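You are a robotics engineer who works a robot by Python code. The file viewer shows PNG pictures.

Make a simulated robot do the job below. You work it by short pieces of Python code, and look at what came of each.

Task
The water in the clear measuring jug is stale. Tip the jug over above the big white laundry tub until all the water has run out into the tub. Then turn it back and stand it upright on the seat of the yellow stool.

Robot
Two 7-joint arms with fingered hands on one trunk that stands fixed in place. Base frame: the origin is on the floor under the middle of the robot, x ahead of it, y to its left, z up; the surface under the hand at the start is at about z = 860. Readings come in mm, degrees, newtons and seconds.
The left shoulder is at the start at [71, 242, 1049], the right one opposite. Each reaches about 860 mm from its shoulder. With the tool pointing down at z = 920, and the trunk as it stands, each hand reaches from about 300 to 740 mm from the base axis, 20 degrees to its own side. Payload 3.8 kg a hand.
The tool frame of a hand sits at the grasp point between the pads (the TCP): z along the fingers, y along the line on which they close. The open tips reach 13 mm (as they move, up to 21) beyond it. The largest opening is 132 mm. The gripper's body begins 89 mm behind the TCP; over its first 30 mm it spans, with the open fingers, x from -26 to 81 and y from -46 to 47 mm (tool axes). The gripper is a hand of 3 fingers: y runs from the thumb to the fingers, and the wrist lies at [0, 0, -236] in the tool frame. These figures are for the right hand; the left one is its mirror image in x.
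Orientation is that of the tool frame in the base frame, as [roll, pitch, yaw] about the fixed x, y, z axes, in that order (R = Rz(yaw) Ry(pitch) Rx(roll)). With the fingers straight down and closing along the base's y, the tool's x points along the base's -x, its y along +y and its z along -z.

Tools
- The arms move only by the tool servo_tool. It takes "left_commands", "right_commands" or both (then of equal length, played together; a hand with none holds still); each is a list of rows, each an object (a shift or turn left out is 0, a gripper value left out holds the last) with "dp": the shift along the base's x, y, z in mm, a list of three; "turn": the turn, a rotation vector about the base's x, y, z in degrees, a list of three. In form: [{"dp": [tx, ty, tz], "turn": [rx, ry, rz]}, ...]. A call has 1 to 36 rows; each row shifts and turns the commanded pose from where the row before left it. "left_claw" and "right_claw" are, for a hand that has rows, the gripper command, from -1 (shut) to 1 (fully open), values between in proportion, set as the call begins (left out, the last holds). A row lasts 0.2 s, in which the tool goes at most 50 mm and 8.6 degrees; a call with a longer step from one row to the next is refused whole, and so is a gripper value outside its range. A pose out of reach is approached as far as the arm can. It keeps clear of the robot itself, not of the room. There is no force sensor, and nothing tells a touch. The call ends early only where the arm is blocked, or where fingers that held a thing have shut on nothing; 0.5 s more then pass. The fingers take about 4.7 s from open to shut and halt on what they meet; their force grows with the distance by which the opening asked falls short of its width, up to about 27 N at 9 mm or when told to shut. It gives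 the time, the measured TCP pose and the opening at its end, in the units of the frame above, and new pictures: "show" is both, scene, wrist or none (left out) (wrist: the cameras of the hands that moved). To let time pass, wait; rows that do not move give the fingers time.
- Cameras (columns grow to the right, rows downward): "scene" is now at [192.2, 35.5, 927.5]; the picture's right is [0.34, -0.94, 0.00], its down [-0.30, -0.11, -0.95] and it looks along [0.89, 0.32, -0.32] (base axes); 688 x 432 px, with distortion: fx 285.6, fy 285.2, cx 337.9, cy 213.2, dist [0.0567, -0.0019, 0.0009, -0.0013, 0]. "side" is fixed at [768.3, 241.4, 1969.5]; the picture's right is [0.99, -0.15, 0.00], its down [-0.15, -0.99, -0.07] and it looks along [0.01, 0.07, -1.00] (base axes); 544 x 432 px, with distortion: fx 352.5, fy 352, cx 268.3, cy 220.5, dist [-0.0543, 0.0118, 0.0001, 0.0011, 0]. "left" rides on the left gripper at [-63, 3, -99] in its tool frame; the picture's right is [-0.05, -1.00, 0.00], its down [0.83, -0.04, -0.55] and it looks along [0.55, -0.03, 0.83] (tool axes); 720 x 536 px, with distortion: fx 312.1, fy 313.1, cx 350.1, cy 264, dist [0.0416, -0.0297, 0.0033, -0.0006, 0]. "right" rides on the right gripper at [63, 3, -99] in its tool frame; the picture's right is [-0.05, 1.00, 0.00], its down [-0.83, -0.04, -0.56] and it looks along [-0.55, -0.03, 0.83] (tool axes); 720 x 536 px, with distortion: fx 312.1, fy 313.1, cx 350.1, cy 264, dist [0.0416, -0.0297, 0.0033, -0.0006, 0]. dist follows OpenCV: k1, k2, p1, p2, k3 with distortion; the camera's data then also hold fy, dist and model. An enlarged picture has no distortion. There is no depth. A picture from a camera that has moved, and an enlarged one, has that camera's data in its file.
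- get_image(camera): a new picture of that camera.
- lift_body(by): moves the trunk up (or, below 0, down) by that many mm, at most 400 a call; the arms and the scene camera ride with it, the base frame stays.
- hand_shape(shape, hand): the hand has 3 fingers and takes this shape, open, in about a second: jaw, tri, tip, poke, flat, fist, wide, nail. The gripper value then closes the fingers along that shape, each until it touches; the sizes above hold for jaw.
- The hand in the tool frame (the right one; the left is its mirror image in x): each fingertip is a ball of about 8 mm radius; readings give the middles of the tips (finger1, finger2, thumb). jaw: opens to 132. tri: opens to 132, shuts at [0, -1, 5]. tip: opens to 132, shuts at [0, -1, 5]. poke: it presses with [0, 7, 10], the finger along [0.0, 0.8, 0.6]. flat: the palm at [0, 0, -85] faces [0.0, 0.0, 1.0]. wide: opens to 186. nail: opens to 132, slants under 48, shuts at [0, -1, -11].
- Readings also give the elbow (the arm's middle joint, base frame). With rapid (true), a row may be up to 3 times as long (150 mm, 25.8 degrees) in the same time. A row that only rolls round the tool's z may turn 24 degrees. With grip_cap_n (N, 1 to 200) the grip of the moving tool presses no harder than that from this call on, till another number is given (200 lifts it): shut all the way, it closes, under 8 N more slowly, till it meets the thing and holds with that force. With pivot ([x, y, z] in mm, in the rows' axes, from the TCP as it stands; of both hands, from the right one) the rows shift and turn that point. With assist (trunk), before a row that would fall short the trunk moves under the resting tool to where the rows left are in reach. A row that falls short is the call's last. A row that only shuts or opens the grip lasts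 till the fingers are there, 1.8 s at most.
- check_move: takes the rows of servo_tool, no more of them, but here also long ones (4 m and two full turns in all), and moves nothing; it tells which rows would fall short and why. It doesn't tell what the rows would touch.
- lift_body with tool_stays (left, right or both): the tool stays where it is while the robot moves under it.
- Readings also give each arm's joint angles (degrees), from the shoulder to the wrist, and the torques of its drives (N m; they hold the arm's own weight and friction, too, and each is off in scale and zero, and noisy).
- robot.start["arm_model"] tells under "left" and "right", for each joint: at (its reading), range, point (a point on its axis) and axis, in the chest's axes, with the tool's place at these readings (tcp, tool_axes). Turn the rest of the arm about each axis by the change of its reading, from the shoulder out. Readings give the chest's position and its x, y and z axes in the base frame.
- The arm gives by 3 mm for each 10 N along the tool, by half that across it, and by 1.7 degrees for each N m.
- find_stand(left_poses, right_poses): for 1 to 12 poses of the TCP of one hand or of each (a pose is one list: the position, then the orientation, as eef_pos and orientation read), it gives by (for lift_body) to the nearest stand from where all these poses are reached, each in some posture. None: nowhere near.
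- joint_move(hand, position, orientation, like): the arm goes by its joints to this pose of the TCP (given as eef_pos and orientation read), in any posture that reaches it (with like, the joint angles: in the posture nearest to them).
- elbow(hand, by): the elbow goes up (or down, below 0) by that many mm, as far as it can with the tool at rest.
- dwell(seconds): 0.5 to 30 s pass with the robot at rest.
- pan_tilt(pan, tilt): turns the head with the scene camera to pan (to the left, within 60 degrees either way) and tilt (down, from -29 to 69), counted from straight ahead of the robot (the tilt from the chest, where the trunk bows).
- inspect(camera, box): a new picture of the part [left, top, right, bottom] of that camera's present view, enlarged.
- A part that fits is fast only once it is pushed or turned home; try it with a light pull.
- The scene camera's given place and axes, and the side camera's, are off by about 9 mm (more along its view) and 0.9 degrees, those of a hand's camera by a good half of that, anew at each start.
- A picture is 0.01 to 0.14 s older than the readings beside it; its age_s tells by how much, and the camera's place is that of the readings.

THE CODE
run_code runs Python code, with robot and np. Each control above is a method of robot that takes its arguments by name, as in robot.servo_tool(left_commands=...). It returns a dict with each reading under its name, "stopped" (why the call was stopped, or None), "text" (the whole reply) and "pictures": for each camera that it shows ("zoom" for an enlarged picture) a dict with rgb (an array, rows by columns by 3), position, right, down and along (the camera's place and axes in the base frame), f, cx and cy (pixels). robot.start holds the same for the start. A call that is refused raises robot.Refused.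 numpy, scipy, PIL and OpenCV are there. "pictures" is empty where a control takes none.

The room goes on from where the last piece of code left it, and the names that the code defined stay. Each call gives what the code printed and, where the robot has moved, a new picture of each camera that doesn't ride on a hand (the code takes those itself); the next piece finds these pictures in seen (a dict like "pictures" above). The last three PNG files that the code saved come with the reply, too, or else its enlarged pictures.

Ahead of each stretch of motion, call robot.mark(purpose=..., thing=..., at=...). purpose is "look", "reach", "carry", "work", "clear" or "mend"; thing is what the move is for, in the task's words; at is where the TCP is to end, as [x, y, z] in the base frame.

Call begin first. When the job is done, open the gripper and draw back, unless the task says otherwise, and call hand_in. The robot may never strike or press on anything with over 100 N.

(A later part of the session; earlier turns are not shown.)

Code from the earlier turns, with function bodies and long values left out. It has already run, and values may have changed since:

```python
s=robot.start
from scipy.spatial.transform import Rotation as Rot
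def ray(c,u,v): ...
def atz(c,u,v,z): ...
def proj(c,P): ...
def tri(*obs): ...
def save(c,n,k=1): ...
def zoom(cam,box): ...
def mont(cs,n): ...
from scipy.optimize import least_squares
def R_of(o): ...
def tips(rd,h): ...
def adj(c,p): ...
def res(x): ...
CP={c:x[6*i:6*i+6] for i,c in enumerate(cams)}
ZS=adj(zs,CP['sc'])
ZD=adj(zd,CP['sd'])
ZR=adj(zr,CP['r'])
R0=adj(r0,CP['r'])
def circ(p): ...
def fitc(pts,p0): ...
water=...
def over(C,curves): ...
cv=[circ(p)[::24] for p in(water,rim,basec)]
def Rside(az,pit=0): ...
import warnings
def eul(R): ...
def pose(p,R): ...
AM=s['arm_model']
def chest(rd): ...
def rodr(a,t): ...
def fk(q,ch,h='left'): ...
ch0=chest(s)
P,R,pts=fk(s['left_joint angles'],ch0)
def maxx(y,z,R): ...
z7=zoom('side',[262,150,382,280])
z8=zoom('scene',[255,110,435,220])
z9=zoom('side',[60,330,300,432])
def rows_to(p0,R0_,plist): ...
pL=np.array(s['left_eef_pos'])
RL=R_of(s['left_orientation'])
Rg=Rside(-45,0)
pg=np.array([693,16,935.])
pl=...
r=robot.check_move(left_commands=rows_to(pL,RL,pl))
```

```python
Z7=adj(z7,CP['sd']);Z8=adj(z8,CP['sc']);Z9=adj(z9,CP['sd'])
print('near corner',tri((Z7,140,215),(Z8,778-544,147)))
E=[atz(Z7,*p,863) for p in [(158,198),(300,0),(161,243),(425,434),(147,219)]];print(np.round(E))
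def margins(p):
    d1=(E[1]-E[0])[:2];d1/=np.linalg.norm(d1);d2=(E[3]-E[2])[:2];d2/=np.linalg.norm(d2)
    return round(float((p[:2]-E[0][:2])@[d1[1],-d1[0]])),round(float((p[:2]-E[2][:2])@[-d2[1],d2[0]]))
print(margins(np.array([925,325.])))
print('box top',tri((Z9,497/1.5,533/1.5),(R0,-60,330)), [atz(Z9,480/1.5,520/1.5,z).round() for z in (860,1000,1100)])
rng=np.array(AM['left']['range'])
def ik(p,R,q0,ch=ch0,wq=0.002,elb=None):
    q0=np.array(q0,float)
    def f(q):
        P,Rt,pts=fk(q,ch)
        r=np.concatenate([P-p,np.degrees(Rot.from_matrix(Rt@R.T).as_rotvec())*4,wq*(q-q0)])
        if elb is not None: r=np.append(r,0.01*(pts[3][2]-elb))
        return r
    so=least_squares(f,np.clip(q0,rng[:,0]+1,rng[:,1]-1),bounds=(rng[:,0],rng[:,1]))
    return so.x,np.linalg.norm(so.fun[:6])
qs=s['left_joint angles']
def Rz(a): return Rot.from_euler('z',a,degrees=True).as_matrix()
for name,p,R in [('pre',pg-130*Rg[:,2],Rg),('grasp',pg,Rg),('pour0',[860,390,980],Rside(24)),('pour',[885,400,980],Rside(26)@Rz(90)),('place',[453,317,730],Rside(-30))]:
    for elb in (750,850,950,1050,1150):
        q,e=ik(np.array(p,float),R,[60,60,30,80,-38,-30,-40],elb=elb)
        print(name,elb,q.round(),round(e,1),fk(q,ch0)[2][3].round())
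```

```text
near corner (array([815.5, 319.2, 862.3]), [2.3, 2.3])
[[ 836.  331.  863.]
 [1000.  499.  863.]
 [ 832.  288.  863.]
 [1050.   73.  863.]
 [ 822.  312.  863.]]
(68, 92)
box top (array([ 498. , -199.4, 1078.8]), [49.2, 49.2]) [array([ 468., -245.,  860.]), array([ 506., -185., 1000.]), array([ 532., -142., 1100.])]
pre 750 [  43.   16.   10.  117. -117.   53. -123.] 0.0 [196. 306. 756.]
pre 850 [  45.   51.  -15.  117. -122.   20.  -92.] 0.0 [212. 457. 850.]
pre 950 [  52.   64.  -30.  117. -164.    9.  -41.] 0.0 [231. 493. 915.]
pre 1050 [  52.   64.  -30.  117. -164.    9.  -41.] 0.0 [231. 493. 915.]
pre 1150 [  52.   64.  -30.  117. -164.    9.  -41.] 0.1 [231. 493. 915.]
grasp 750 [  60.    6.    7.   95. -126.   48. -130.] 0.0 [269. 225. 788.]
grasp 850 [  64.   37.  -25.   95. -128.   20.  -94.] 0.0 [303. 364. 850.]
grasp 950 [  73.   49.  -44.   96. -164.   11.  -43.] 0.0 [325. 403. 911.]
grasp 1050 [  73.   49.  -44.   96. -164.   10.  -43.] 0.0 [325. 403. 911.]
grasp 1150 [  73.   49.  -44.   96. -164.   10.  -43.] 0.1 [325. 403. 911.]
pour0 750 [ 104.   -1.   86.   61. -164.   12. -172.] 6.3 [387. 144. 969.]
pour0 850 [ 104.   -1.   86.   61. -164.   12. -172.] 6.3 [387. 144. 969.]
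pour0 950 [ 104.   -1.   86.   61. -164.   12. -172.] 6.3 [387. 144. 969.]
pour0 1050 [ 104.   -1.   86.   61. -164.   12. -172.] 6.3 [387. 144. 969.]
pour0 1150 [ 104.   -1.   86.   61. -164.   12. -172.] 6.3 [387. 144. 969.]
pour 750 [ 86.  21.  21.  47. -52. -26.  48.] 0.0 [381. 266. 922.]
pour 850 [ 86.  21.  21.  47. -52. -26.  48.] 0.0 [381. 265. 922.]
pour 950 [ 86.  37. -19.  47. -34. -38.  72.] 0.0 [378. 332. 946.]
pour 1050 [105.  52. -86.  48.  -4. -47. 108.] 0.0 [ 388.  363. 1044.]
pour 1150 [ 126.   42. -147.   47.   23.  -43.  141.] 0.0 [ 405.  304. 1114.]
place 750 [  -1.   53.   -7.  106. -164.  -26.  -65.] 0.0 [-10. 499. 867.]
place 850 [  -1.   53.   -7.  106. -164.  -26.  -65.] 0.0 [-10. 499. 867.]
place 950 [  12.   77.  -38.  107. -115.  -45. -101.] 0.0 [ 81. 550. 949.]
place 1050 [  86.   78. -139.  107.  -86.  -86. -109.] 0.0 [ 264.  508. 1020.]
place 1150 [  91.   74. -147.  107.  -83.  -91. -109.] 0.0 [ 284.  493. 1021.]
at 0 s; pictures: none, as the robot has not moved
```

```python
JC=np.array([693,16,860.]);HG=72
def unit(az): return np.array([np.cos(np.radians(az)),np.sin(np.radians(az)),0])
def plan_pour(Rg,pg,lipxy,saz,off,zt,thetas,spout=np.array([668,-48.5,1006]),spaz=-111):
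    lipT=Rg.T@(spout-pg)
    Ru=Rz(saz+off-spaz)@Rg
    out=[]
    for t in thetas:
        R=Rot.from_rotvec(np.radians(t)*unit(saz+90)).as_matrix()@Ru
        tt=np.clip(t,45,100)
        Rr=Rot.from_rotvec(np.radians(tt)*unit(saz+90)).as_matrix()@Ru
        p=np.array([*(np.array(lipxy)-(Rr@lipT)[:2]),zt])
        out.append((p,R))
    return out,lipT
Rg=Rside(-45,0);pg=JC+[0,0,HG]
pp,lipT=plan_pour(Rg,pg,(925,315),-62,8,988,[0,20,40,60,75,90,105,120])
q=[86,30,0,47,-40,-30,150]
for p,R in pp:
    q,e=ik(p,R,q);print(p.round(),(p+R@lipT).round(),margins(p+R@lipT),q.round(),round(e,1))
def chk(pl,p0=None,R0_=None):
    r=robot.check_move(left_commands=rows_to(pL if p0 is None else p0,RL if R0_ is None else R0_,pl));return r['text'].split('\n')[0]
pre=pg-120*Rg[:,2]
tail=[(pre,Rg),(pg,Rg),(pg+[0,0,45],Rg),(np.array([760,200,988.]),Rside(-15))]+pp+pp[::-1][1::2]+[pp[0],(np.array([560,340,960.]),Rside(-15)),(np.array([455,317,800.]),Rside(-30)),(np.array([455,317,728.]),Rside(-30))]
for name,mid in [('direct',[]),('left',[([520,260,1060],Rside(0,30))]),('left2',[([520,260,1060],Rside(0,10))]),('left3',[([560,200,1000],Rside(-15,5))]),('right',[([450,150,1050],Rside(-60,40))])]:
    print(name,len(mid),chk(mid+tail))
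```

```text
[869. 400. 988.] [ 910.  343. 1062.] (44, 94) [ 77.  43. -12.  60. -11. -27. 140.] 0.0
[869. 400. 988.] [ 920.  325. 1034.] (64, 88) [ 81.  49. -23.  61.  -1. -34. 124.] 0.0
[869. 400. 988.] [ 925.  316. 1001.] (74, 85) [ 86.  52. -32.  60.   6. -40. 107.] 0.0
[871. 397. 988.] [925. 315. 966.] (75, 85) [ 91.  53. -40.  58.   9. -46.  91.] 0.0
[875. 389. 988.] [925. 315. 941.] (75, 85) [ 96.  51. -46.  54.  10. -50.  80.] 0.0
[882. 376. 988.] [925. 315. 919.] (75, 85) [101.  47. -51.  48.   9. -53.  69.] 0.0
[888. 364. 988.] [922. 321. 903.] (68, 87) [105.  41. -56.  39.   8. -54.  58.] 0.0
[888. 364. 988.] [910. 343. 892.] (45, 94) [108.  38. -61.  33.   6. -55.  47.] 0.0
direct 0 left hand would fall short: row 1, 2, 3, 4, 5, 6, 7, 8, 9, 10, 11, 12, 13, 14, 15, 16, 17, 18, 19, 20 (row 1: joint 1, 5 at its end (1 is at the shoulder); short by 89.0 mm and 21.0 degrees; another posture of the arm reaches the last pose; with assist the robot looks for a place from which the rows are in reach)
left 1 left hand would fall short: row 2, 3, 4, 5, 6, 7, 8, 9, 10, 11, 12, 13, 14, 15, 16, 17, 18, 19, 20, 21 (row 2: joint 5 at its end (1 is at the shoulder); short by 134.0 mm and 33.0 degrees; another posture of the arm reaches the last pose; with assist the robot looks for a place from which the rows are in reach)
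left2 1 left hand would fall short: row 1, 2, 3, 4, 5, 6, 7, 8, 9, 10, 11, 12, 13, 14, 15, 16, 17, 18, 19, 20, 21 (row 1: joint 4 at its end (1 is at the shoulder); short by 48.0 mm and 18.0 degrees; another posture of the arm reaches the last pose; with assist the robot looks for a place from which the rows are in reach)
left3 1 left hand would fall short: row 1, 2, 3, 4, 5, 6, 7, 8, 9, 10, 11, 12, 13, 14, 15, 16, 17, 18, 19, 20, 21 (row 1: joint 4, 5 at its end (1 is at the shoulder); short by 37.0 mm and 11.0 degrees; another posture of the arm reaches the last pose; with assist the robot looks for a place from which the rows are in reach)
right 1 left hand would fall short: row 3, 4, 5, 6, 7, 8, 9, 10, 11, 12, 13, 14, 15, 16, 17, 18, 19, 21 (row 3: joint 1, 2 at its end (1 is at the shoulder); short by 86.0 mm and 0.0 degrees; another posture of the arm reaches the last pose; with assist the robot looks for a place from which the rows are in reach)
at 0 s; pictures: scene, side
```

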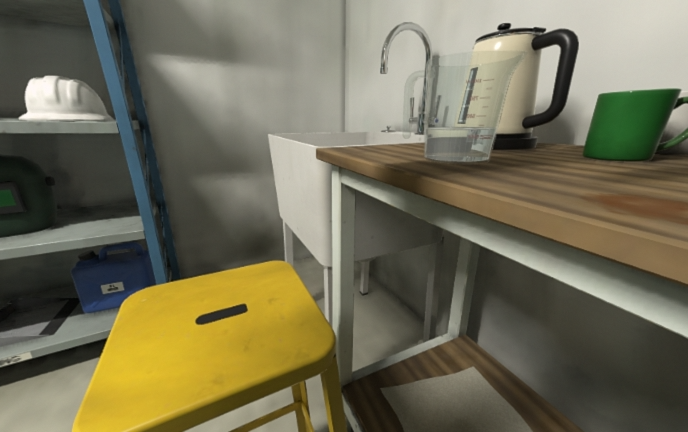

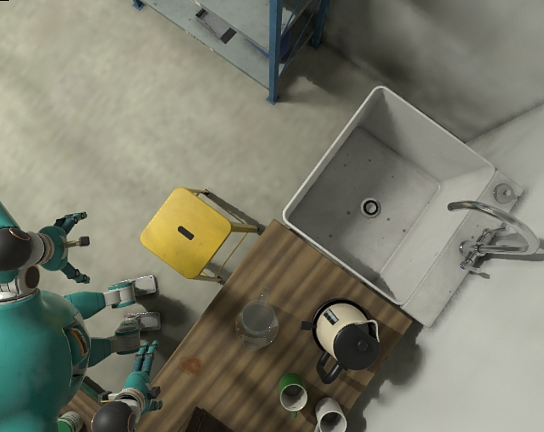

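```python
def flip(q):
    q=np.array(q).copy();q[4]=(q[4]+360)%360-180;q[6]=(q[6]+360)%360-180;q[5]*=-1;return q
rng0=rng.copy(); rng=rng.copy(); rng[4]=[-400,400]; rng[6]=[-400,400]
for name,p,R in [('pre',pre,Rg),('grasp',pg,Rg),('mid',[760,200,988.],Rside(-15)),('pour0',*pp[0]),('pour120',*pp[-1]),('mid2',[560,340,960],Rside(-15)),('place-30',[455,317,728],Rside(-30)),('place0',[455,317,728],Rside(0))]:
    for elb in (780,850,920,990):
        q,e=ik(np.array(p,float),R,[60,40,-20,80,20,-30,100],elb=elb)
        if q[5]>0:q=flip(q)
        print(name,q.round(),flip(q)[4:].round(),round(e,1),fk(q,ch0)[2][3].round())
rng=rng0
for mid in [([680,250,1050],Rside(0,30)),([680,200,1030],Rside(0,10)),([650,180,1030],Rside(-15,15)),([620,200,1030],Rside(-15,30)),([640,300,1050],Rside(10,30))]:
    print(mid[0],chk([mid]+tail)[:230])
```

```text
pre [ 43.  29.  -1. 115.  64. -39.  66.] [-116.   39. -114.] 0.0 [204. 369. 781.]
pre [ 47.  50. -17. 115.  56. -19.  89.] [-124.   19.  -91.] 0.0 [220. 452. 850.]
pre [ 54.  64. -33. 116.  10.  -9. 145.] [-170.    9.  -35.] 0.0 [240. 488. 917.]
pre [ 68.  74. -54. 116. -50. -16. 214.] [130.  16.  34.] 0.0 [262. 502. 986.]
grasp [ 59.   8.   4.  95.  55. -46.  52.] [-125.   46. -128.] 0.0 [269. 237. 788.]
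grasp [ 64.  37. -26.  95.  52. -20.  86.] [-128.   20.  -94.] 0.0 [303. 365. 850.]
grasp [ 74.  50. -46.  96.   8. -10. 146.] [-172.   10.  -34.] 0.0 [327. 405. 916.]
grasp [ 88.  58. -68.  96. -47. -16. 214.] [133.  16.  34.] 0.0 [348. 418. 986.]
mid [ 63.  12.  16.  98.  25. -45.  73.] [-155.   45. -107.] 0.0 [294. 256. 807.]
mid [ 62.  38.  -8.  98.  16. -35. 114.] [-164.   35.  -66.] 0.0 [294. 378. 850.]
mid [ 68.  55. -28.  98.   2. -32. 149.] [-178.   32.  -31.] 0.0 [301. 439. 919.]
mid [ 79.  66. -50.  99. -10. -33. 178.] [170.  33.  -2.] 0.0 [311. 463. 988.]
pour0 [ 79.  24.  24.  60.  -1. -24.  91.] [179.  24. -89.] 0.0 [361. 295. 892.]
pour0 [ 79.  24.  23.  60.  -1. -24.  92.] [179.  24. -88.] 0.0 [360. 296. 892.]
pour0 [ 77.  41.  -9.  60. -10. -26. 137.] [170.  26. -43.] 0.0 [348. 372. 919.]
pour0 [ 86.  57. -46.  61. -14. -31. 177.] [166.  31.  -3.] 0.0 [347. 420. 988.]
pour120 [100.  20.  16.  32. -53. -47.  22.] [ 127.   47. -158.] 0.1 [408. 233. 996.]
pour120 [100.  20.  15.  32. -52. -47.  22.] [ 128.   47. -158.] 0.0 [408. 234. 996.]
pour120 [100.  20.  14.  32. -51. -47.  23.] [ 129.   47. -157.] 0.0 [408. 236. 996.]
pour120 [100.  25.  -3.  32. -38. -51.  27.] [ 142.   51. -153.] 0.0 [ 408.  252. 1000.]
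mid2 [ 24.  33.  27. 130.  51. -41.  84.] [-129.   41.  -96.] 0.0 [ 93. 421. 781.]
mid2 [ 16.  52.  19. 129.  35. -27. 111.] [-145.   27.  -69.] 0.0 [ 71. 497. 850.]
mid2 [ 10.  66.  14. 129.   6. -21. 150.] [-174.   21.  -30.] 0.0 [ 69. 538. 918.]
mid2 [  6.  80.  10. 128. -25. -23. 189.] [155.  23.   9.] 0.0 [ 80. 560. 987.]
place-30 [  1.  26.  15. 106. 128. -36. -10.] [-52.  36. 170.] 0.0 [-40. 392. 784.]
place-30 [  -1.   48.   -3.  106. -177.  -25.  -54.] [  3.  25. 126.] 0.0 [-18. 484. 852.]
place-30 [   5.   68.  -24.  106. -128.  -36.  -93.] [52. 36. 87.] 0.0 [ 44. 538. 918.]
place-30 [  37.   85.  -74.  108. -102.  -60. -107.] [78. 60. 73.] 0.0 [150. 550. 985.]
place0 [ -4.  23.  -3. 118. -96. -13. 206.] [84. 13. 26.] 0.0 [-70. 369. 785.]
place0 [  4.  52. -26. 119. -81. -46. 207.] [99. 46. 27.] 0.0 [  7. 490. 850.]
place0 [ 31.  73. -66. 120. -70. -75. 216.] [110.  75.  36.] 0.0 [133. 532. 918.]
place0 [  86.   64. -137.  119.  -52. -111.  235.] [128. 111.  55.] 0.0 [307. 462. 974.]
[680, 250, 1050] left hand would fall short: row 2, 3, 4, 5, 6, 7, 8, 9, 10, 11, 12, 13, 14, 15, 16, 17, 18, 19, 20, 21 (row 2: joint 1, 5 at its end (1 is at the shoulder); short by 108.0 mm and 29.0 degrees; another posture of the arm reaches th
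[680, 200, 1030] left hand would fall short: row 2, 3, 4, 5, 6, 7, 8, 9, 10, 11, 12, 13, 14, 15, 16, 17, 18, 19, 20, 21 (row 2: joint 2, 5 at its end (1 is at the shoulder); short by 157.0 mm and 46.0 degrees; another posture of the arm reaches th
[650, 180, 1030] left hand would fall short: row 2, 3, 4, 5, 6, 7, 8, 9, 10, 11, 12, 13, 14, 15, 16, 17, 18, 19, 20, 21 (row 2: joint 1, 5 at its end (1 is at the shoulder); short by 120.0 mm and 30.0 degrees; another posture of the arm reaches th
[620, 200, 1030] left hand would fall short: row 2, 3, 4, 5, 6, 7, 8, 9, 10, 11, 12, 13, 14, 15, 16, 17, 18, 19, 20, 21 (row 2: joint 1, 5 at its end (1 is at the shoulder); short by 81.0 mm and 25.0 degrees; another posture of the arm reaches the
[640, 300, 1050] left hand would fall short: row 2, 3, 4, 5, 6, 7, 8, 9, 10, 11, 12, 13, 14, 15, 16, 17, 18, 19, 20, 21 (row 2: joint 1, 5 at its end (1 is at the shoulder); short by 127.0 mm and 34.0 degrees; another posture of the arm reaches th
at 0 s; pictures: scene, side
```

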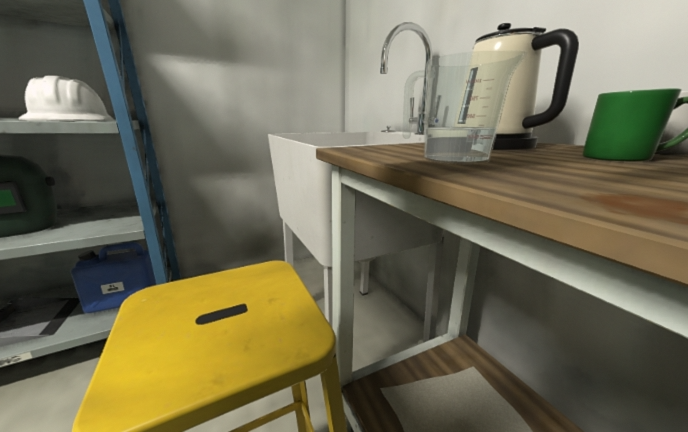

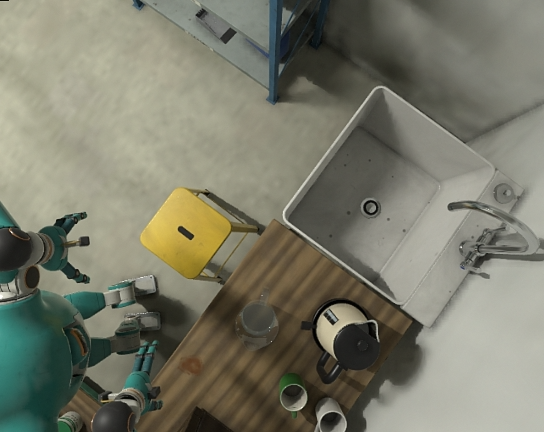

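```python
pre1=pg-165*Rg[:,2]+[0,0,28]
qpre,e=ik(pre1,Rg,[45,42,-10,115,60,-27,78],elb=830);print(pre1,qpre.round(),e)
for t in np.linspace(0,1,11):
    q=np.array(qs)*(1-t)+qpre*t;P,R,pts=fk(q,ch0)
    tp=P+np.array([[0,74,5],[0,-75,4]])@R.T
    print(round(t,1),P.round(),tp.round().tolist(),pts[3].round(),pts[5].round())
print(eul(Rg),np.abs(R_of(eul(Rg))-Rg).max())
```

```text
[576.3273811 132.6726189 960.       ] [ 39.  47.  -3. 123.  65. -30.  80.] 1.9086767843847505e-05
0.0 [ 333.  288. 1171.] [[333.0, 362.0, 1166.0], [333.0, 213.0, 1168.0]] [ 134.  468. 1274.] [ 333.  289. 1408.]
0.1 [ 343.  245. 1157.] [[327.0, 310.0, 1123.0], [359.0, 177.0, 1182.0]] [ 136.  500. 1236.] [ 349.  341. 1373.]
0.2 [ 354.  208. 1171.] [[319.0, 249.0, 1120.0], [390.0, 160.0, 1216.0]] [ 139.  525. 1194.] [ 364.  383. 1329.]
0.3 [ 374.  190. 1204.] [[320.0, 202.0, 1155.0], [429.0, 170.0, 1251.0]] [ 142.  543. 1147.] [ 378.  414. 1279.]
0.4 [ 407.  198. 1239.] [[339.0, 186.0, 1213.0], [477.0, 201.0, 1266.0]] [ 147.  554. 1099.] [ 390.  433. 1225.]
0.5 [ 453.  226. 1256.] [[382.0, 207.0, 1266.0], [527.0, 237.0, 1250.0]] [ 153.  556. 1049.] [ 400.  439. 1170.]
0.6 [ 507.  258. 1242.] [[449.0, 251.0, 1287.0], [570.0, 259.0, 1201.0]] [ 160.  551. 1000.] [ 408.  432. 1116.]
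0.7 [ 560.  276. 1192.] [[528.0, 293.0, 1257.0], [597.0, 253.0, 1131.0]] [167. 537. 952.] [ 414.  413. 1066.]
0.8 [ 597.  263. 1116.] [[600.0, 305.0, 1177.0], [601.0, 216.0, 1057.0]] [174. 515. 907.] [ 416.  383. 1022.]
0.9 [ 606.  213. 1031.] [[641.0, 267.0, 1067.0], [577.0, 152.0, 997.0]] [181. 487. 866.] [415. 345. 986.]
1.0 [576. 133. 960.] [[632.0, 181.0, 960.0], [526.0, 77.0, 960.0]] [187. 452. 830.] [409. 300. 960.]
[45.0, 90.0, 0.0] 2.220446049250313e-16
at 0 s; pictures: none, as the robot has not moved
```

```python
robot.mark(purpose='reach',thing='clear measuring jug',at=[float(v) for v in pg])
rd=robot.joint_move(hand='left',position=[float(v) for v in pre1],orientation=eul(Rg),like=[float(v) for v in qpre])
print(rd['text'])
l1=robot.get_image(camera='left')['pictures']['left'];save(l1,'l.png',1.5)
def cur(): return np.array(rd['left_eef_pos']),R_of(rd['left_orientation'])
tail2=[(pg,Rg),(pg+[0,0,45],Rg),(np.array([760,200,988.]),Rside(-15))]+pp+pp[::-1][1::2]+[pp[0],(np.array([620,340,950.]),Rside(-20)),(np.array([455,317,800.]),Rside(-45)),(np.array([455,317,728.]),Rside(-45))]
print(chk(tail2,*cur()))
```

```text
t: 4.3
left_eef_pos: [575.9, 133.4, 960.0]
left_orientation: [-140.8, 89.8, 174.3]
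left_grip_width: 132.0
left_shape: jaw
left_fingertips: [[-11.9, 73.4, 4.7], [11.9, 74.1, 5.2], [0.1, -75.5, 4.0]]
left_joint angles: [67.5, 85.3, -54.0, 124.2, 124.2, 17.7, 45.6]
left_joint torques: [10.38, 9.61, 6.28, 1.76, -0.1, 0.62, -0.08]
left_elbow: [229.2, 528.0, 1033.9]
right_eef_pos: [435.3, -45.6, 1097.4]
right_orientation: [-180.0, -0.1, 179.9]
right_grip_width: 131.6
right_shape: jaw
right_fingertips: [[12.4, 74.7, 5.4], [-11.9, 74.0, 5.3], [0.2, -74.8, 3.9]]
right_joint angles: [135.8, 48.9, -59.6, 92.6, 115.1, -112.6, -7.5]
right_joint torques: [14.28, 3.29, 5.04, -2.37, 0.02, 0.06, -0.06]
right_elbow: [376.5, -306.4, 1209.4]
trunk travel left (down, up): [-362.0, 119.0]
chest position: [44.9, 0.3, 1062.6]
chest axes: [[0.8832, 0.0, -0.469], [0.0, 1.0, 0.0001], [0.469, -0.0001, 0.8832]]
head pan, tilt: [19.7, 18.8]
left hand would fall short: row 4, 5, 6, 7, 8, 9, 10, 11, 12, 13, 14, 15, 16 (row 4: joint 5 at its end (1 is at the shoulder); short by 41.0 mm and 5.0 degrees; another posture of the arm reaches the last pose; with assist the robot looks for a place from which the rows are in reach)
at 4 s; pictures: scene, side, l.png
```

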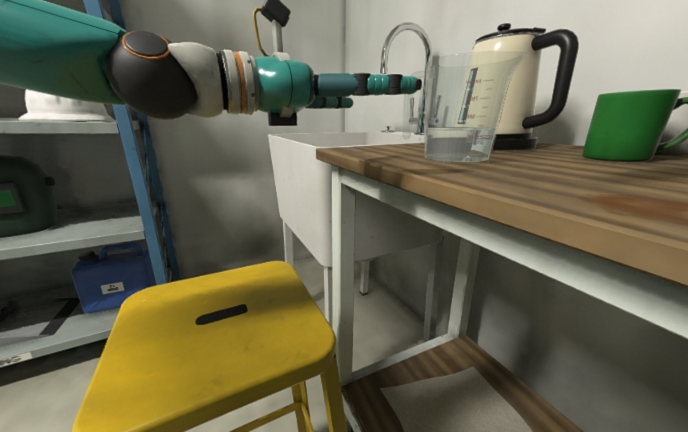

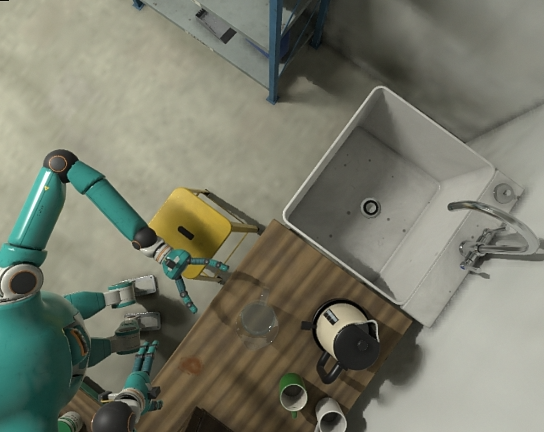

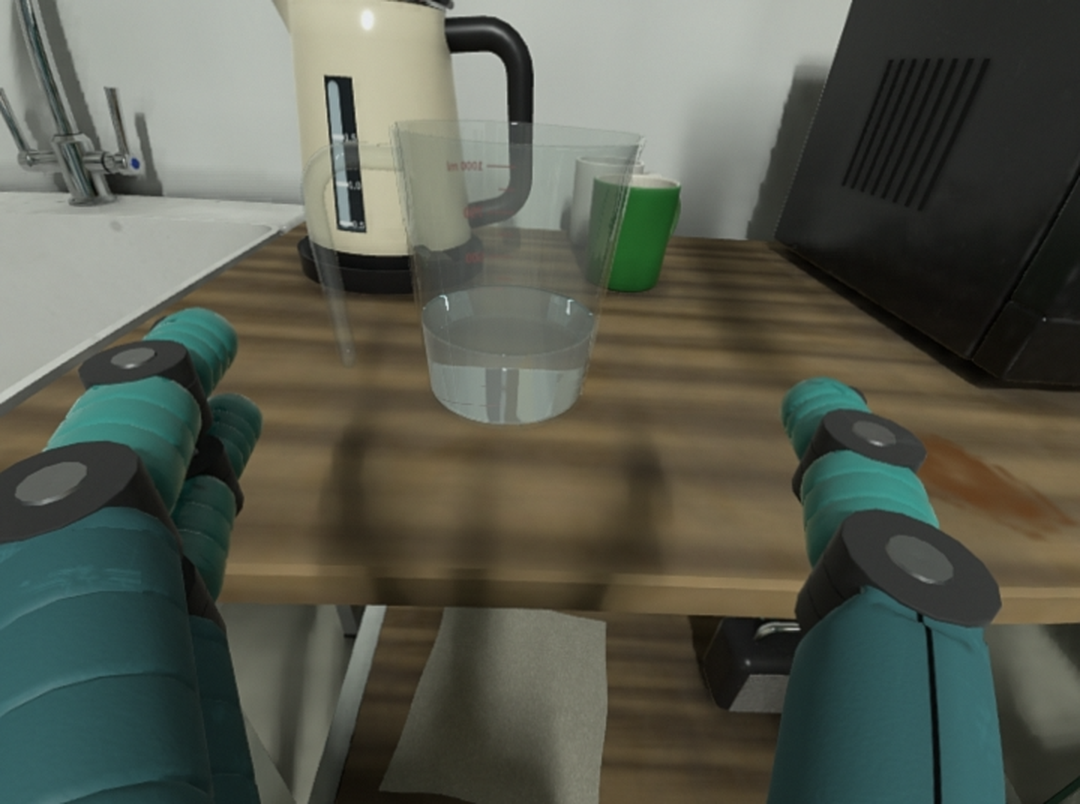

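```python
zl=zoom('left',[185,65,455,295]);save(zl,'zl.png',1.5)
def seq(saz0,saz1,off,lip,zt,ths=(0,20,40,60,75,90,105,120),tfull=75):
    out=[]
    for t in ths:
        sa=saz0+(saz1-saz0)*min(1,t/tfull)
        out+=plan_pour(Rg,pg,lip,sa,off,zt,[t])[0]
    return out
for saz0,saz1,off in [(-75,-62,8),(-85,-62,8),(-85,-70,8),(-90,-65,15),(-80,-80,15),(-80,-70,15),(-95,-70,20),(-75,-75,8)]:
    P_=seq(saz0,saz1,off,(925,320),985)
    t_=[(pg,Rg),(pg+[0,0,45],Rg),(np.array([780,200,985.]),Rside(-25))]+P_+P_[::-1][1::2]+[(np.array([620,340,950.]),Rside(-30)),(np.array([455,317,800.]),Rside(-40)),(np.array([455,317,728.]),Rside(-40))]
    print(saz0,saz1,off,chk(t_,*cur())[:200])
```

```text
-75 -62 8 left hand would fall short: row 6, 7, 8, 9, 10, 11, 12, 13, 14 (row 6: joint 3, 5 at its end (1 is at the shoulder); short by 3.0 mm and 7.0 degrees; another posture of the arm reaches the last pose; 
-85 -62 8 left hand would fall short: row 4, 15 (row 4: the arm is stretched; short by 14.0 mm and 1.0 degrees; another posture of the arm reaches the last pose; with assist the robot looks for a place from whi
-85 -70 8 left hand would fall short: row 4, 5, 15 (row 4: the arm is stretched; short by 14.0 mm and 1.0 degrees; another posture of the arm reaches the last pose; with assist the robot looks for a place from 
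-90 -65 15 left hand would fall short: row 4, 15 (row 4: the arm is stretched; short by 9.0 mm and 1.0 degrees; another posture of the arm reaches the last pose; with assist the robot looks for a place from whic
-80 -80 15 left hand would fall short: row 9, 10, 11, 12, 13 (row 9: joint 3, 5 at its end (1 is at the shoulder); short by 16.0 mm and 15.0 degrees; another posture of the arm reaches the last pose; with assist
-80 -70 15 left hand would fall short: row 7, 8, 9, 10, 11, 12, 13, 14 (row 7: joint 3, 5 at its end (1 is at the shoulder); short by 7.0 mm and 20.0 degrees; another posture of the arm reaches the last pose; wi
-95 -70 20 left hand would fall short: row 4, 15 (row 4: the arm is stretched; short by 12.0 mm and 1.0 degrees; another posture of the arm reaches the last pose; with assist the robot looks for a place from whi
-75 -75 8 left hand would fall short: row 8, 9, 10, 11, 12, 13, 14 (row 8: joint 3, 5 at its end (1 is at the shoulder); short by 9.0 mm and 15.0 degrees; another posture of the arm reaches the last pose; with
at 4 s; pictures: scene, side, zl.png
```

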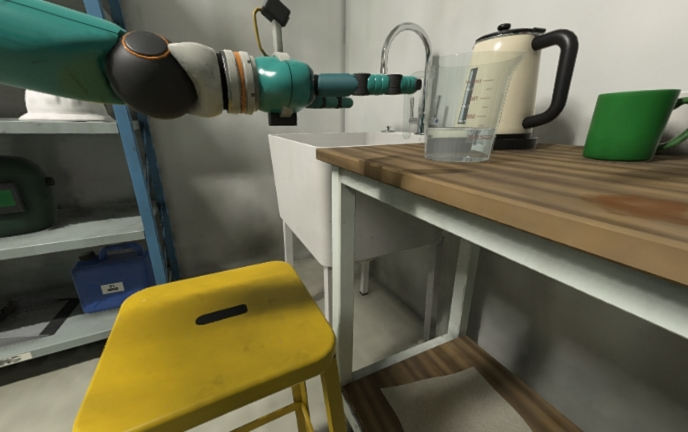

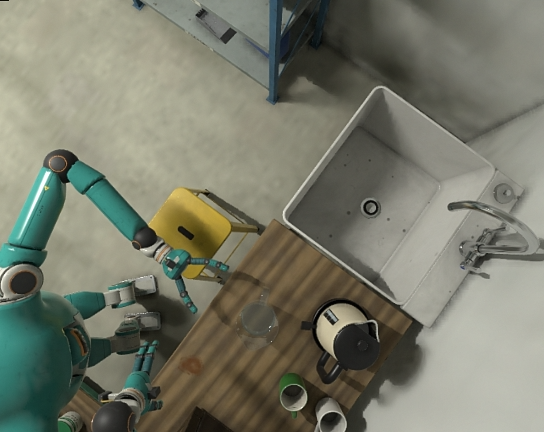

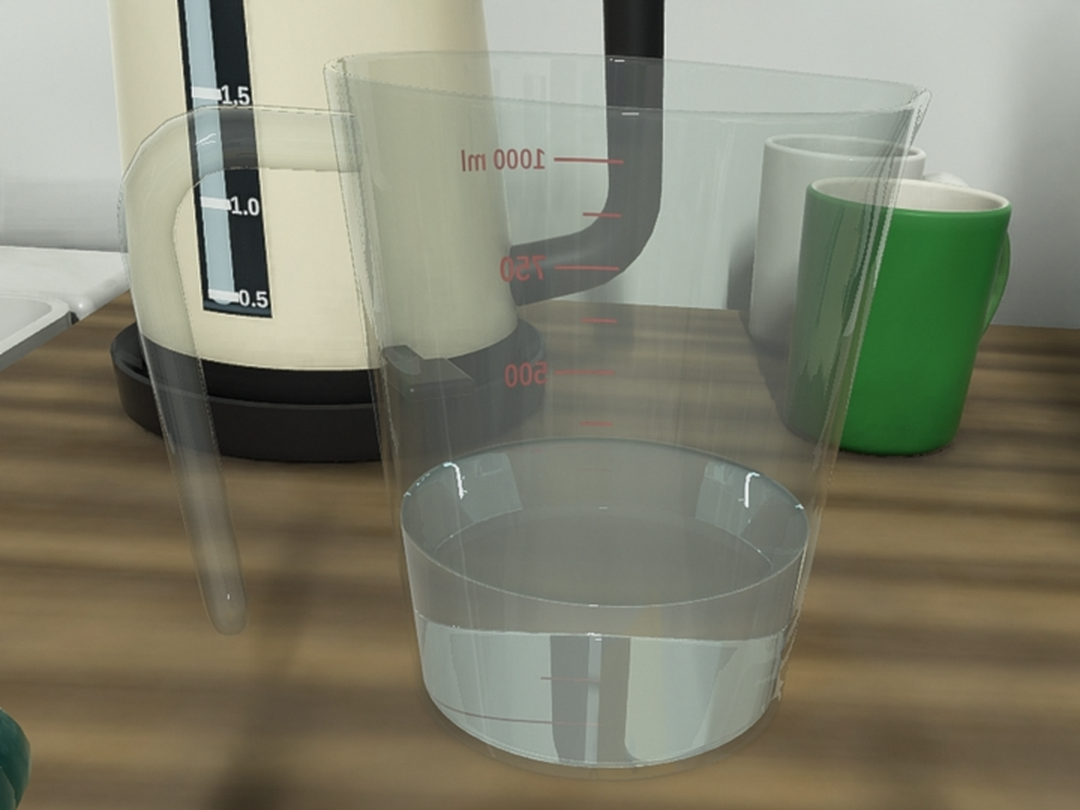

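```python
k=1/1.5
L=lambda pts:[(u*k,v*k) for u,v in pts]
wl=L([(402,512),(809,532),(600,437),(598,605),(470,579),(740,584),(480,455),(730,459)])
w2=fitc([(zl,wl),(ZR,[(195,220),(340,125),(441,200),(300,294),(240,151),(405,263),(420,156),(220,269)]),(ZS,[(233,289),(416,292),(325,294)])],water)
def circfit(P):
    P=np.array(P)[:,:2];A=np.c_[2*P,np.ones(len(P))];c=np.linalg.lstsq(A,(P**2).sum(1),rcond=None)[0];return c[:2].round(1),np.sqrt(c[2]+c[:2]@c[:2]).round(1)
for z in (908,911,914): print(z,circfit([atz(zl,u,v,z) for u,v in wl]))
print('base front',atz(zl,598*k,779*k,860),atz(zl,598*k,779*k,862))
print('spout',tri((zl,928*k,90*k),(ZS,492,91),(ZD,227,365),(ZR,158,405)))
print('hend',tri((zl,229*k,630*k),(ZS,177,314),(ZR,497,235)))
mont([over(zl,cv)],'m1.png')
for mids in ([([790,230,1000],-40)],[([800,260,1000],-35)],[([820,280,1000],-25)],[([820,300,1020],-30)],[([780,280,1030],-35)],[([840,330,1000],-20)]):
    t_=[(pg,Rg),(pg+[0,0,45],Rg)]+[(np.array(p,float),Rside(a_)) for p,a_ in mids]+pp+pp[::-1][1::2]+[(np.array([620,340,950.]),Rside(-30)),(np.array([455,317,800.]),Rside(-45)),(np.array([455,317,728.]),Rside(-45))]
    print(mids,chk(t_,*cur())[:200])
```

```text
[695.7  18.6 905.3  50.8] [ 6.9  1.3  0.6  0.1  2.2  4.8  0.8  0.3  0.4  1.3  0.8  2.6  0.3  2.5
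  0.2  0.1  8.9 10.   2.6]
908 (array([692.5,  23.5]), np.float64(49.7))
911 (array([687.7,  28.2]), np.float64(48.4))
914 (array([682.9,  32.9]), np.float64(47.1))
base front [657.53729164  57.519762   860.        ] [655.70634906  59.30732588 862.        ]
spout (array([ 667.6,  -48.7, 1004.7]), [3.0, 1.5, 0.6, 1.6])
hend (array([730.9, 104.8, 889.4]), [4.6, 4.6, 2.8])
m1.png 0 (540, 720, 3)
[([790, 230, 1000], -40)] left hand would fall short: row 4, 5, 6, 7, 8, 9, 10, 11, 12, 13, 14, 15 (row 4: joint 5 at its end (1 is at the shoulder); short by 7.0 mm and 2.0 degrees; another posture of the arm reaches the last
[([800, 260, 1000], -35)] every row is in reach
[([820, 280, 1000], -25)] left hand would fall short: row 4, 5, 6, 7, 8, 9, 10, 11, 12, 13, 14, 15 (row 4: joint 5 at its end (1 is at the shoulder); short by 7.0 mm and 2.0 degrees; another posture of the arm reaches the last
[([820, 300, 1020], -30)] left hand would fall short: row 4, 5, 6, 7, 8, 9, 10, 11, 12, 13, 14, 15 (row 4: joint 5 at its end (1 is at the shoulder); short by 5.0 mm and 2.0 degrees; another posture of the arm reaches the last
[([780, 280, 1030], -35)] left hand would fall short: row 4, 5, 6, 7, 8, 9, 10, 11, 12, 13, 14, 15 (row 4: joint 5 at its end (1 is at the shoulder); short by 6.0 mm and 2.0 degrees; another posture of the arm reaches the last
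[([840, 330, 1000], -20)] left hand would fall short: row 4, 5, 6, 7, 8, 9, 10, 11, 12, 13, 14, 15 (row 4: joint 5 at its end (1 is at the shoulder); short by 4.0 mm and 2.0 degrees; another posture of the arm reaches the last
at 4 s; pictures: scene, side, m1.png
```

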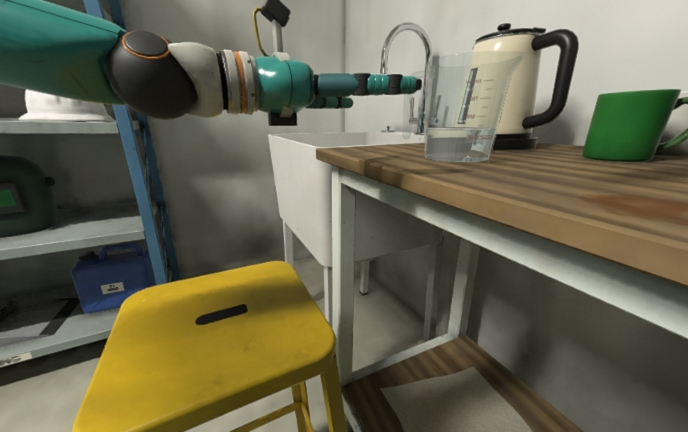

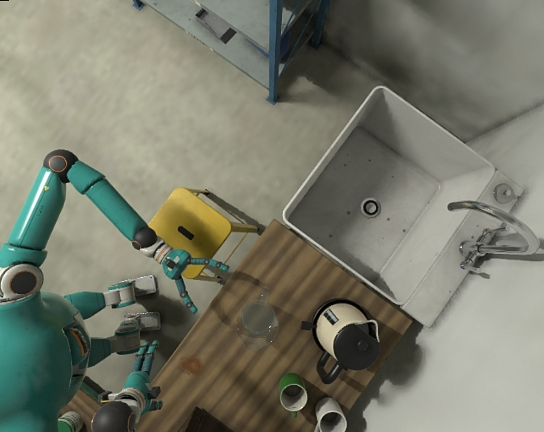

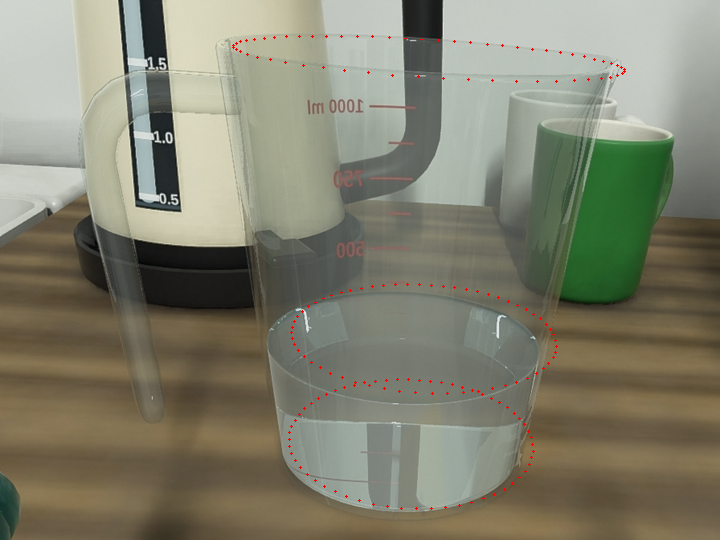

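```python
za=zoom('side',[170,250,290,355]);zb=zoom('scene',[300,40,540,175])
ZA=adj(za,CP['sd']);ZB=adj(zb,CP['sc'])
T=tips(rd,'left')
def ball(C,p,r=8):
    d=p-C['position'];d/=np.linalg.norm(d);u=np.cross(d,[0.3,0.2,1]);u/=np.linalg.norm(u);v=np.cross(d,u)
    t=np.linspace(0,6.283,14);return p+r*(np.outer(np.cos(t),u)+np.outer(np.sin(t),v))
save(over(ZA,[ball(ZA,p) for p in T]+cv),'m1.png',2);save(over(ZB,[ball(ZB,p) for p in T]+cv),'m2.png',2);save(over(l1,[ball(l1,p) for p in T]+cv),'m3.png',2)
```

```text
at 4 s; pictures: m1.png, m2.png, m3.png
```

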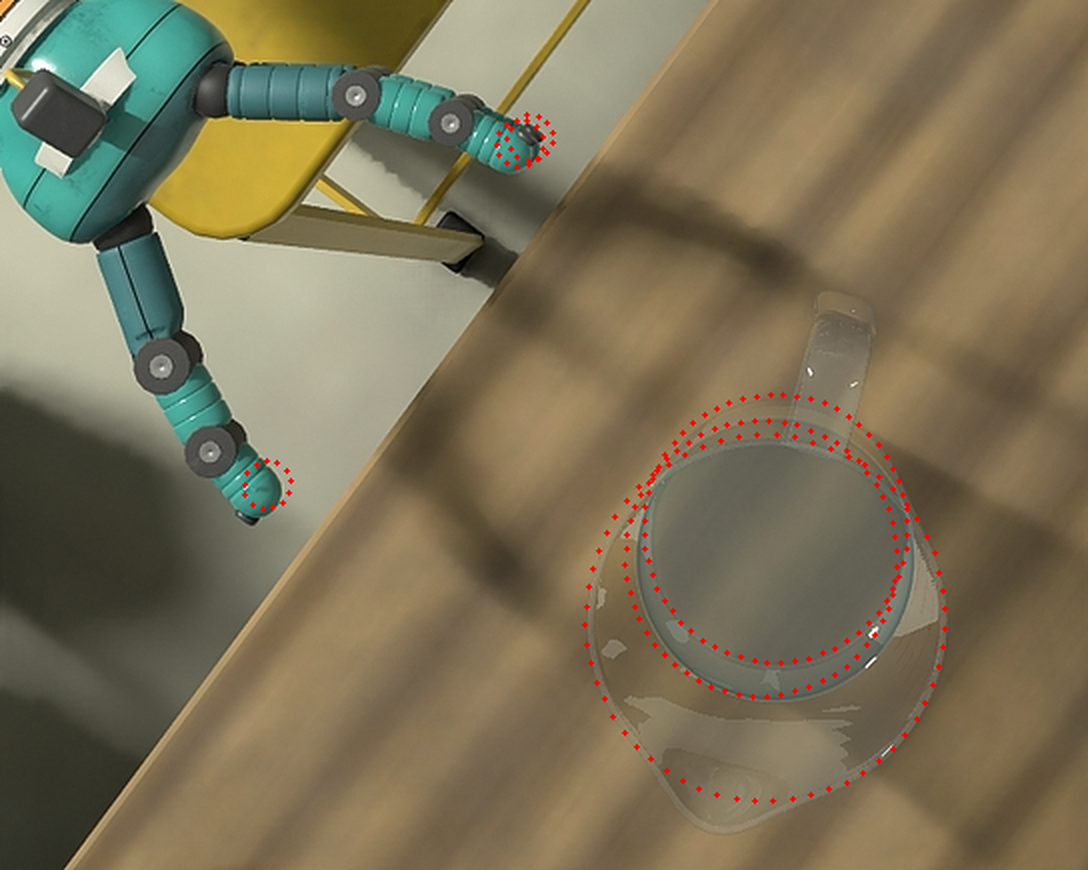

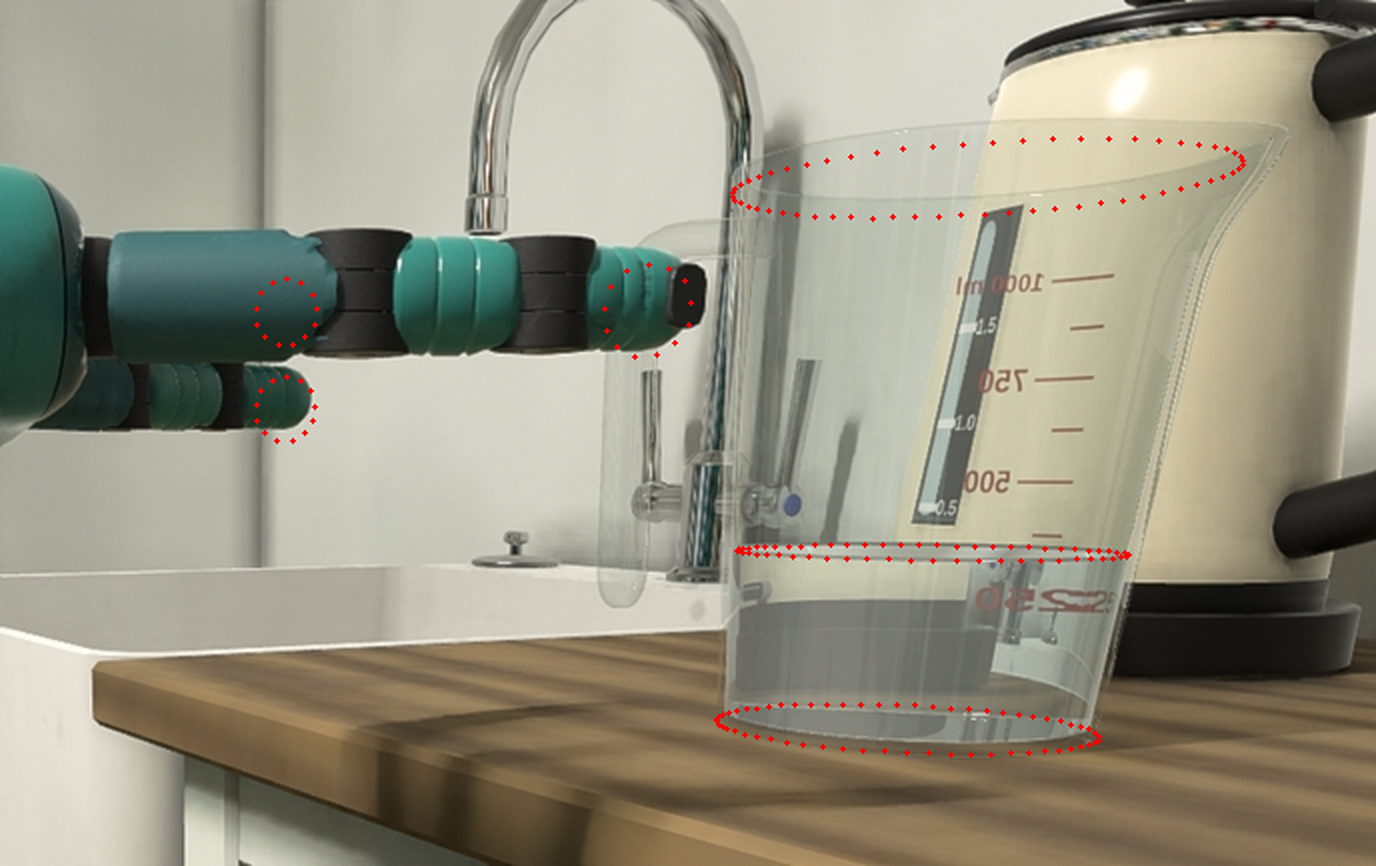

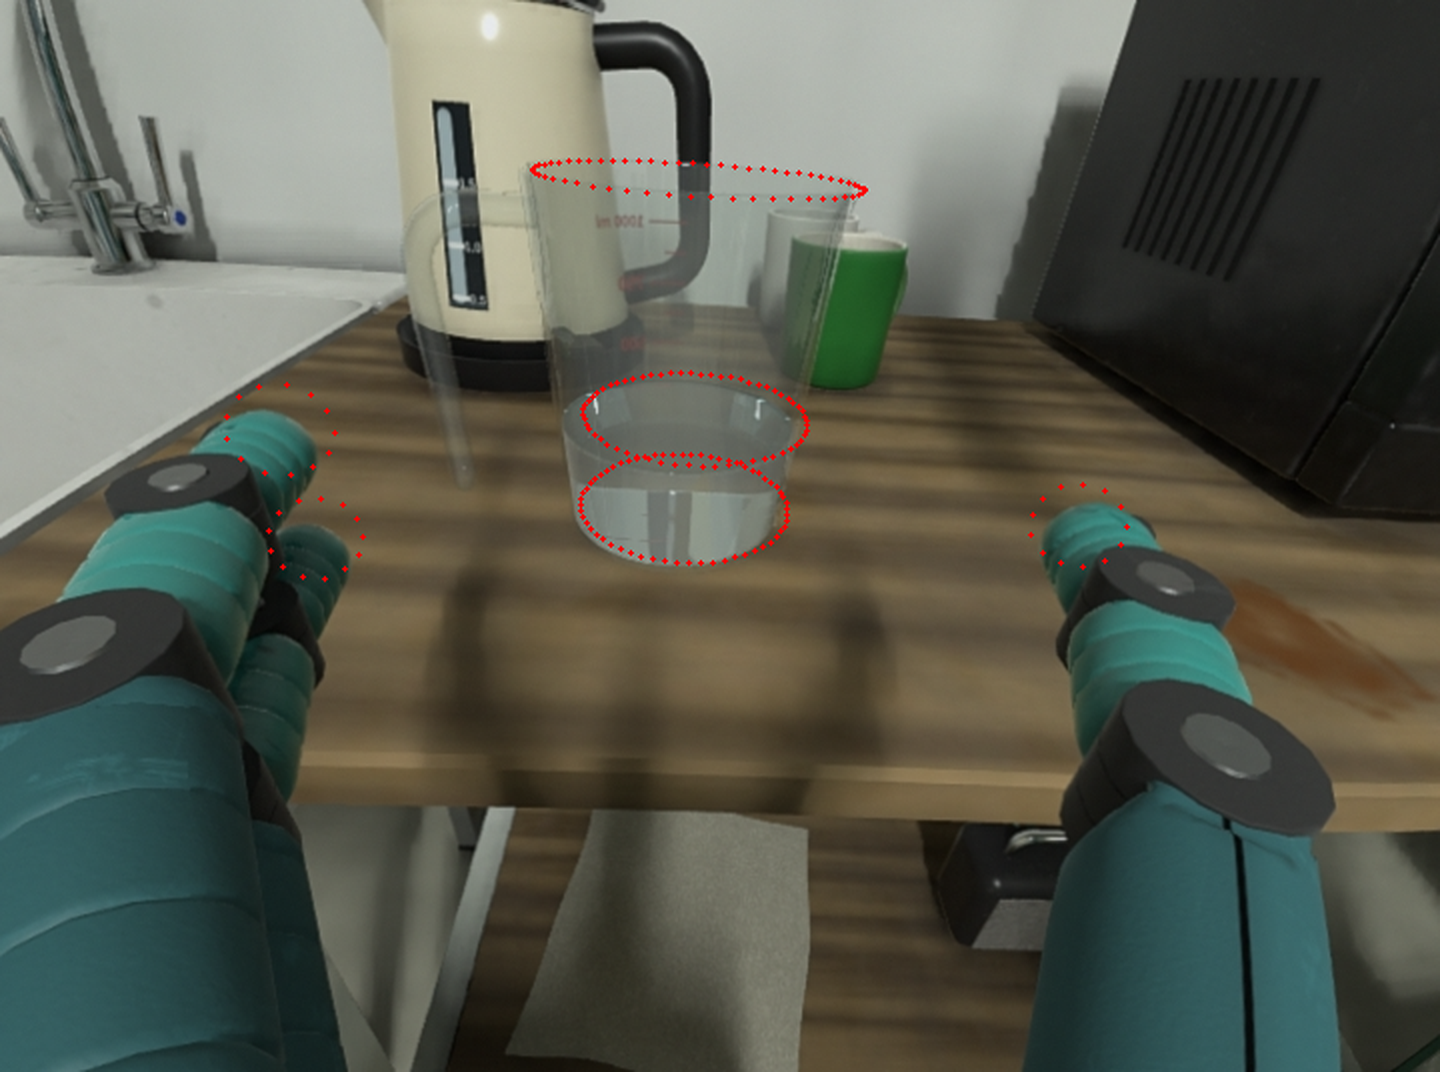

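```python
from scipy.interpolate import CubicSpline, PchipInterpolator
def ease(n): 
    t=np.arange(1,n+1)/n; return t*t*(3-2*t)
def line(p0,R0_,p1,R1,n):
    rv=Rot.from_matrix(R1@R0_.T).as_rotvec()
    return [(p0+(np.array(p1)-p0)*u,Rot.from_rotvec(rv*u).as_matrix()@R0_) for u in ease(n)]
def show(r):
    for k in('stopped','t','left_eef_pos','left_grip_width','left_fingertips','left_joint angles','left_joint torques','left_elbow','chest position'): print(k,r.get(k))
    print(R_of(r['left_orientation']).round(3).T.tolist())
def go(pl,**kw):
    global rd
    rd=robot.servo_tool(left_commands=rows_to(*cur(),pl),**kw);show(rd);return rd
JC=np.array([697,18.5,860.]);pg=JC+[0,0,70]+5*Rg[:,2]
p0,R0c=cur()
d=pg-p0;ax=Rg[:,2]*(d@Rg[:,2]);lat=d-ax
pl=[(p0+ax*u+lat*(1-(1-u)**2),R) for u,(_,R) in zip(ease(9),line(p0,R0c,pg,Rg,9))]
print(chk(pl,*cur()))
robot.mark(purpose='reach',thing='clear measuring jug',at=[float(v) for v in pg])
go(pl,show='wrist')
l2=rd['pictures']['left'];save(l2,'l.png',1.3)
za=zoom('side',[200,265,300,360]);save(za,'m1.png',2)
zb=zoom('scene',[330,30,550,180]);save(zb,'m2.png',1.5)
```

```text
every row is in reach
stopped None
t 6.4
left_eef_pos [701.6, 14.0, 930.0]
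left_grip_width 132.0
left_fingertips [[-11.9, 73.4, 4.7], [11.9, 74.1, 5.2], [0.1, -75.5, 4.0]]
left_joint angles [86.6, 56.0, -65.9, 93.7, 132.0, 13.9, 34.1]
left_joint torques [15.83, 6.59, 6.93, 2.19, -0.05, 0.61, -0.09]
left_elbow [350.1, 408.4, 975.0]
chest position [45.0, 0.4, 1062.6]
[[0.003, 0.001, -1.0], [0.71, 0.705, 0.003], [0.705, -0.71, 0.002]]
at 6 s; pictures: scene, side, l.png, m1.png, m2.png
```

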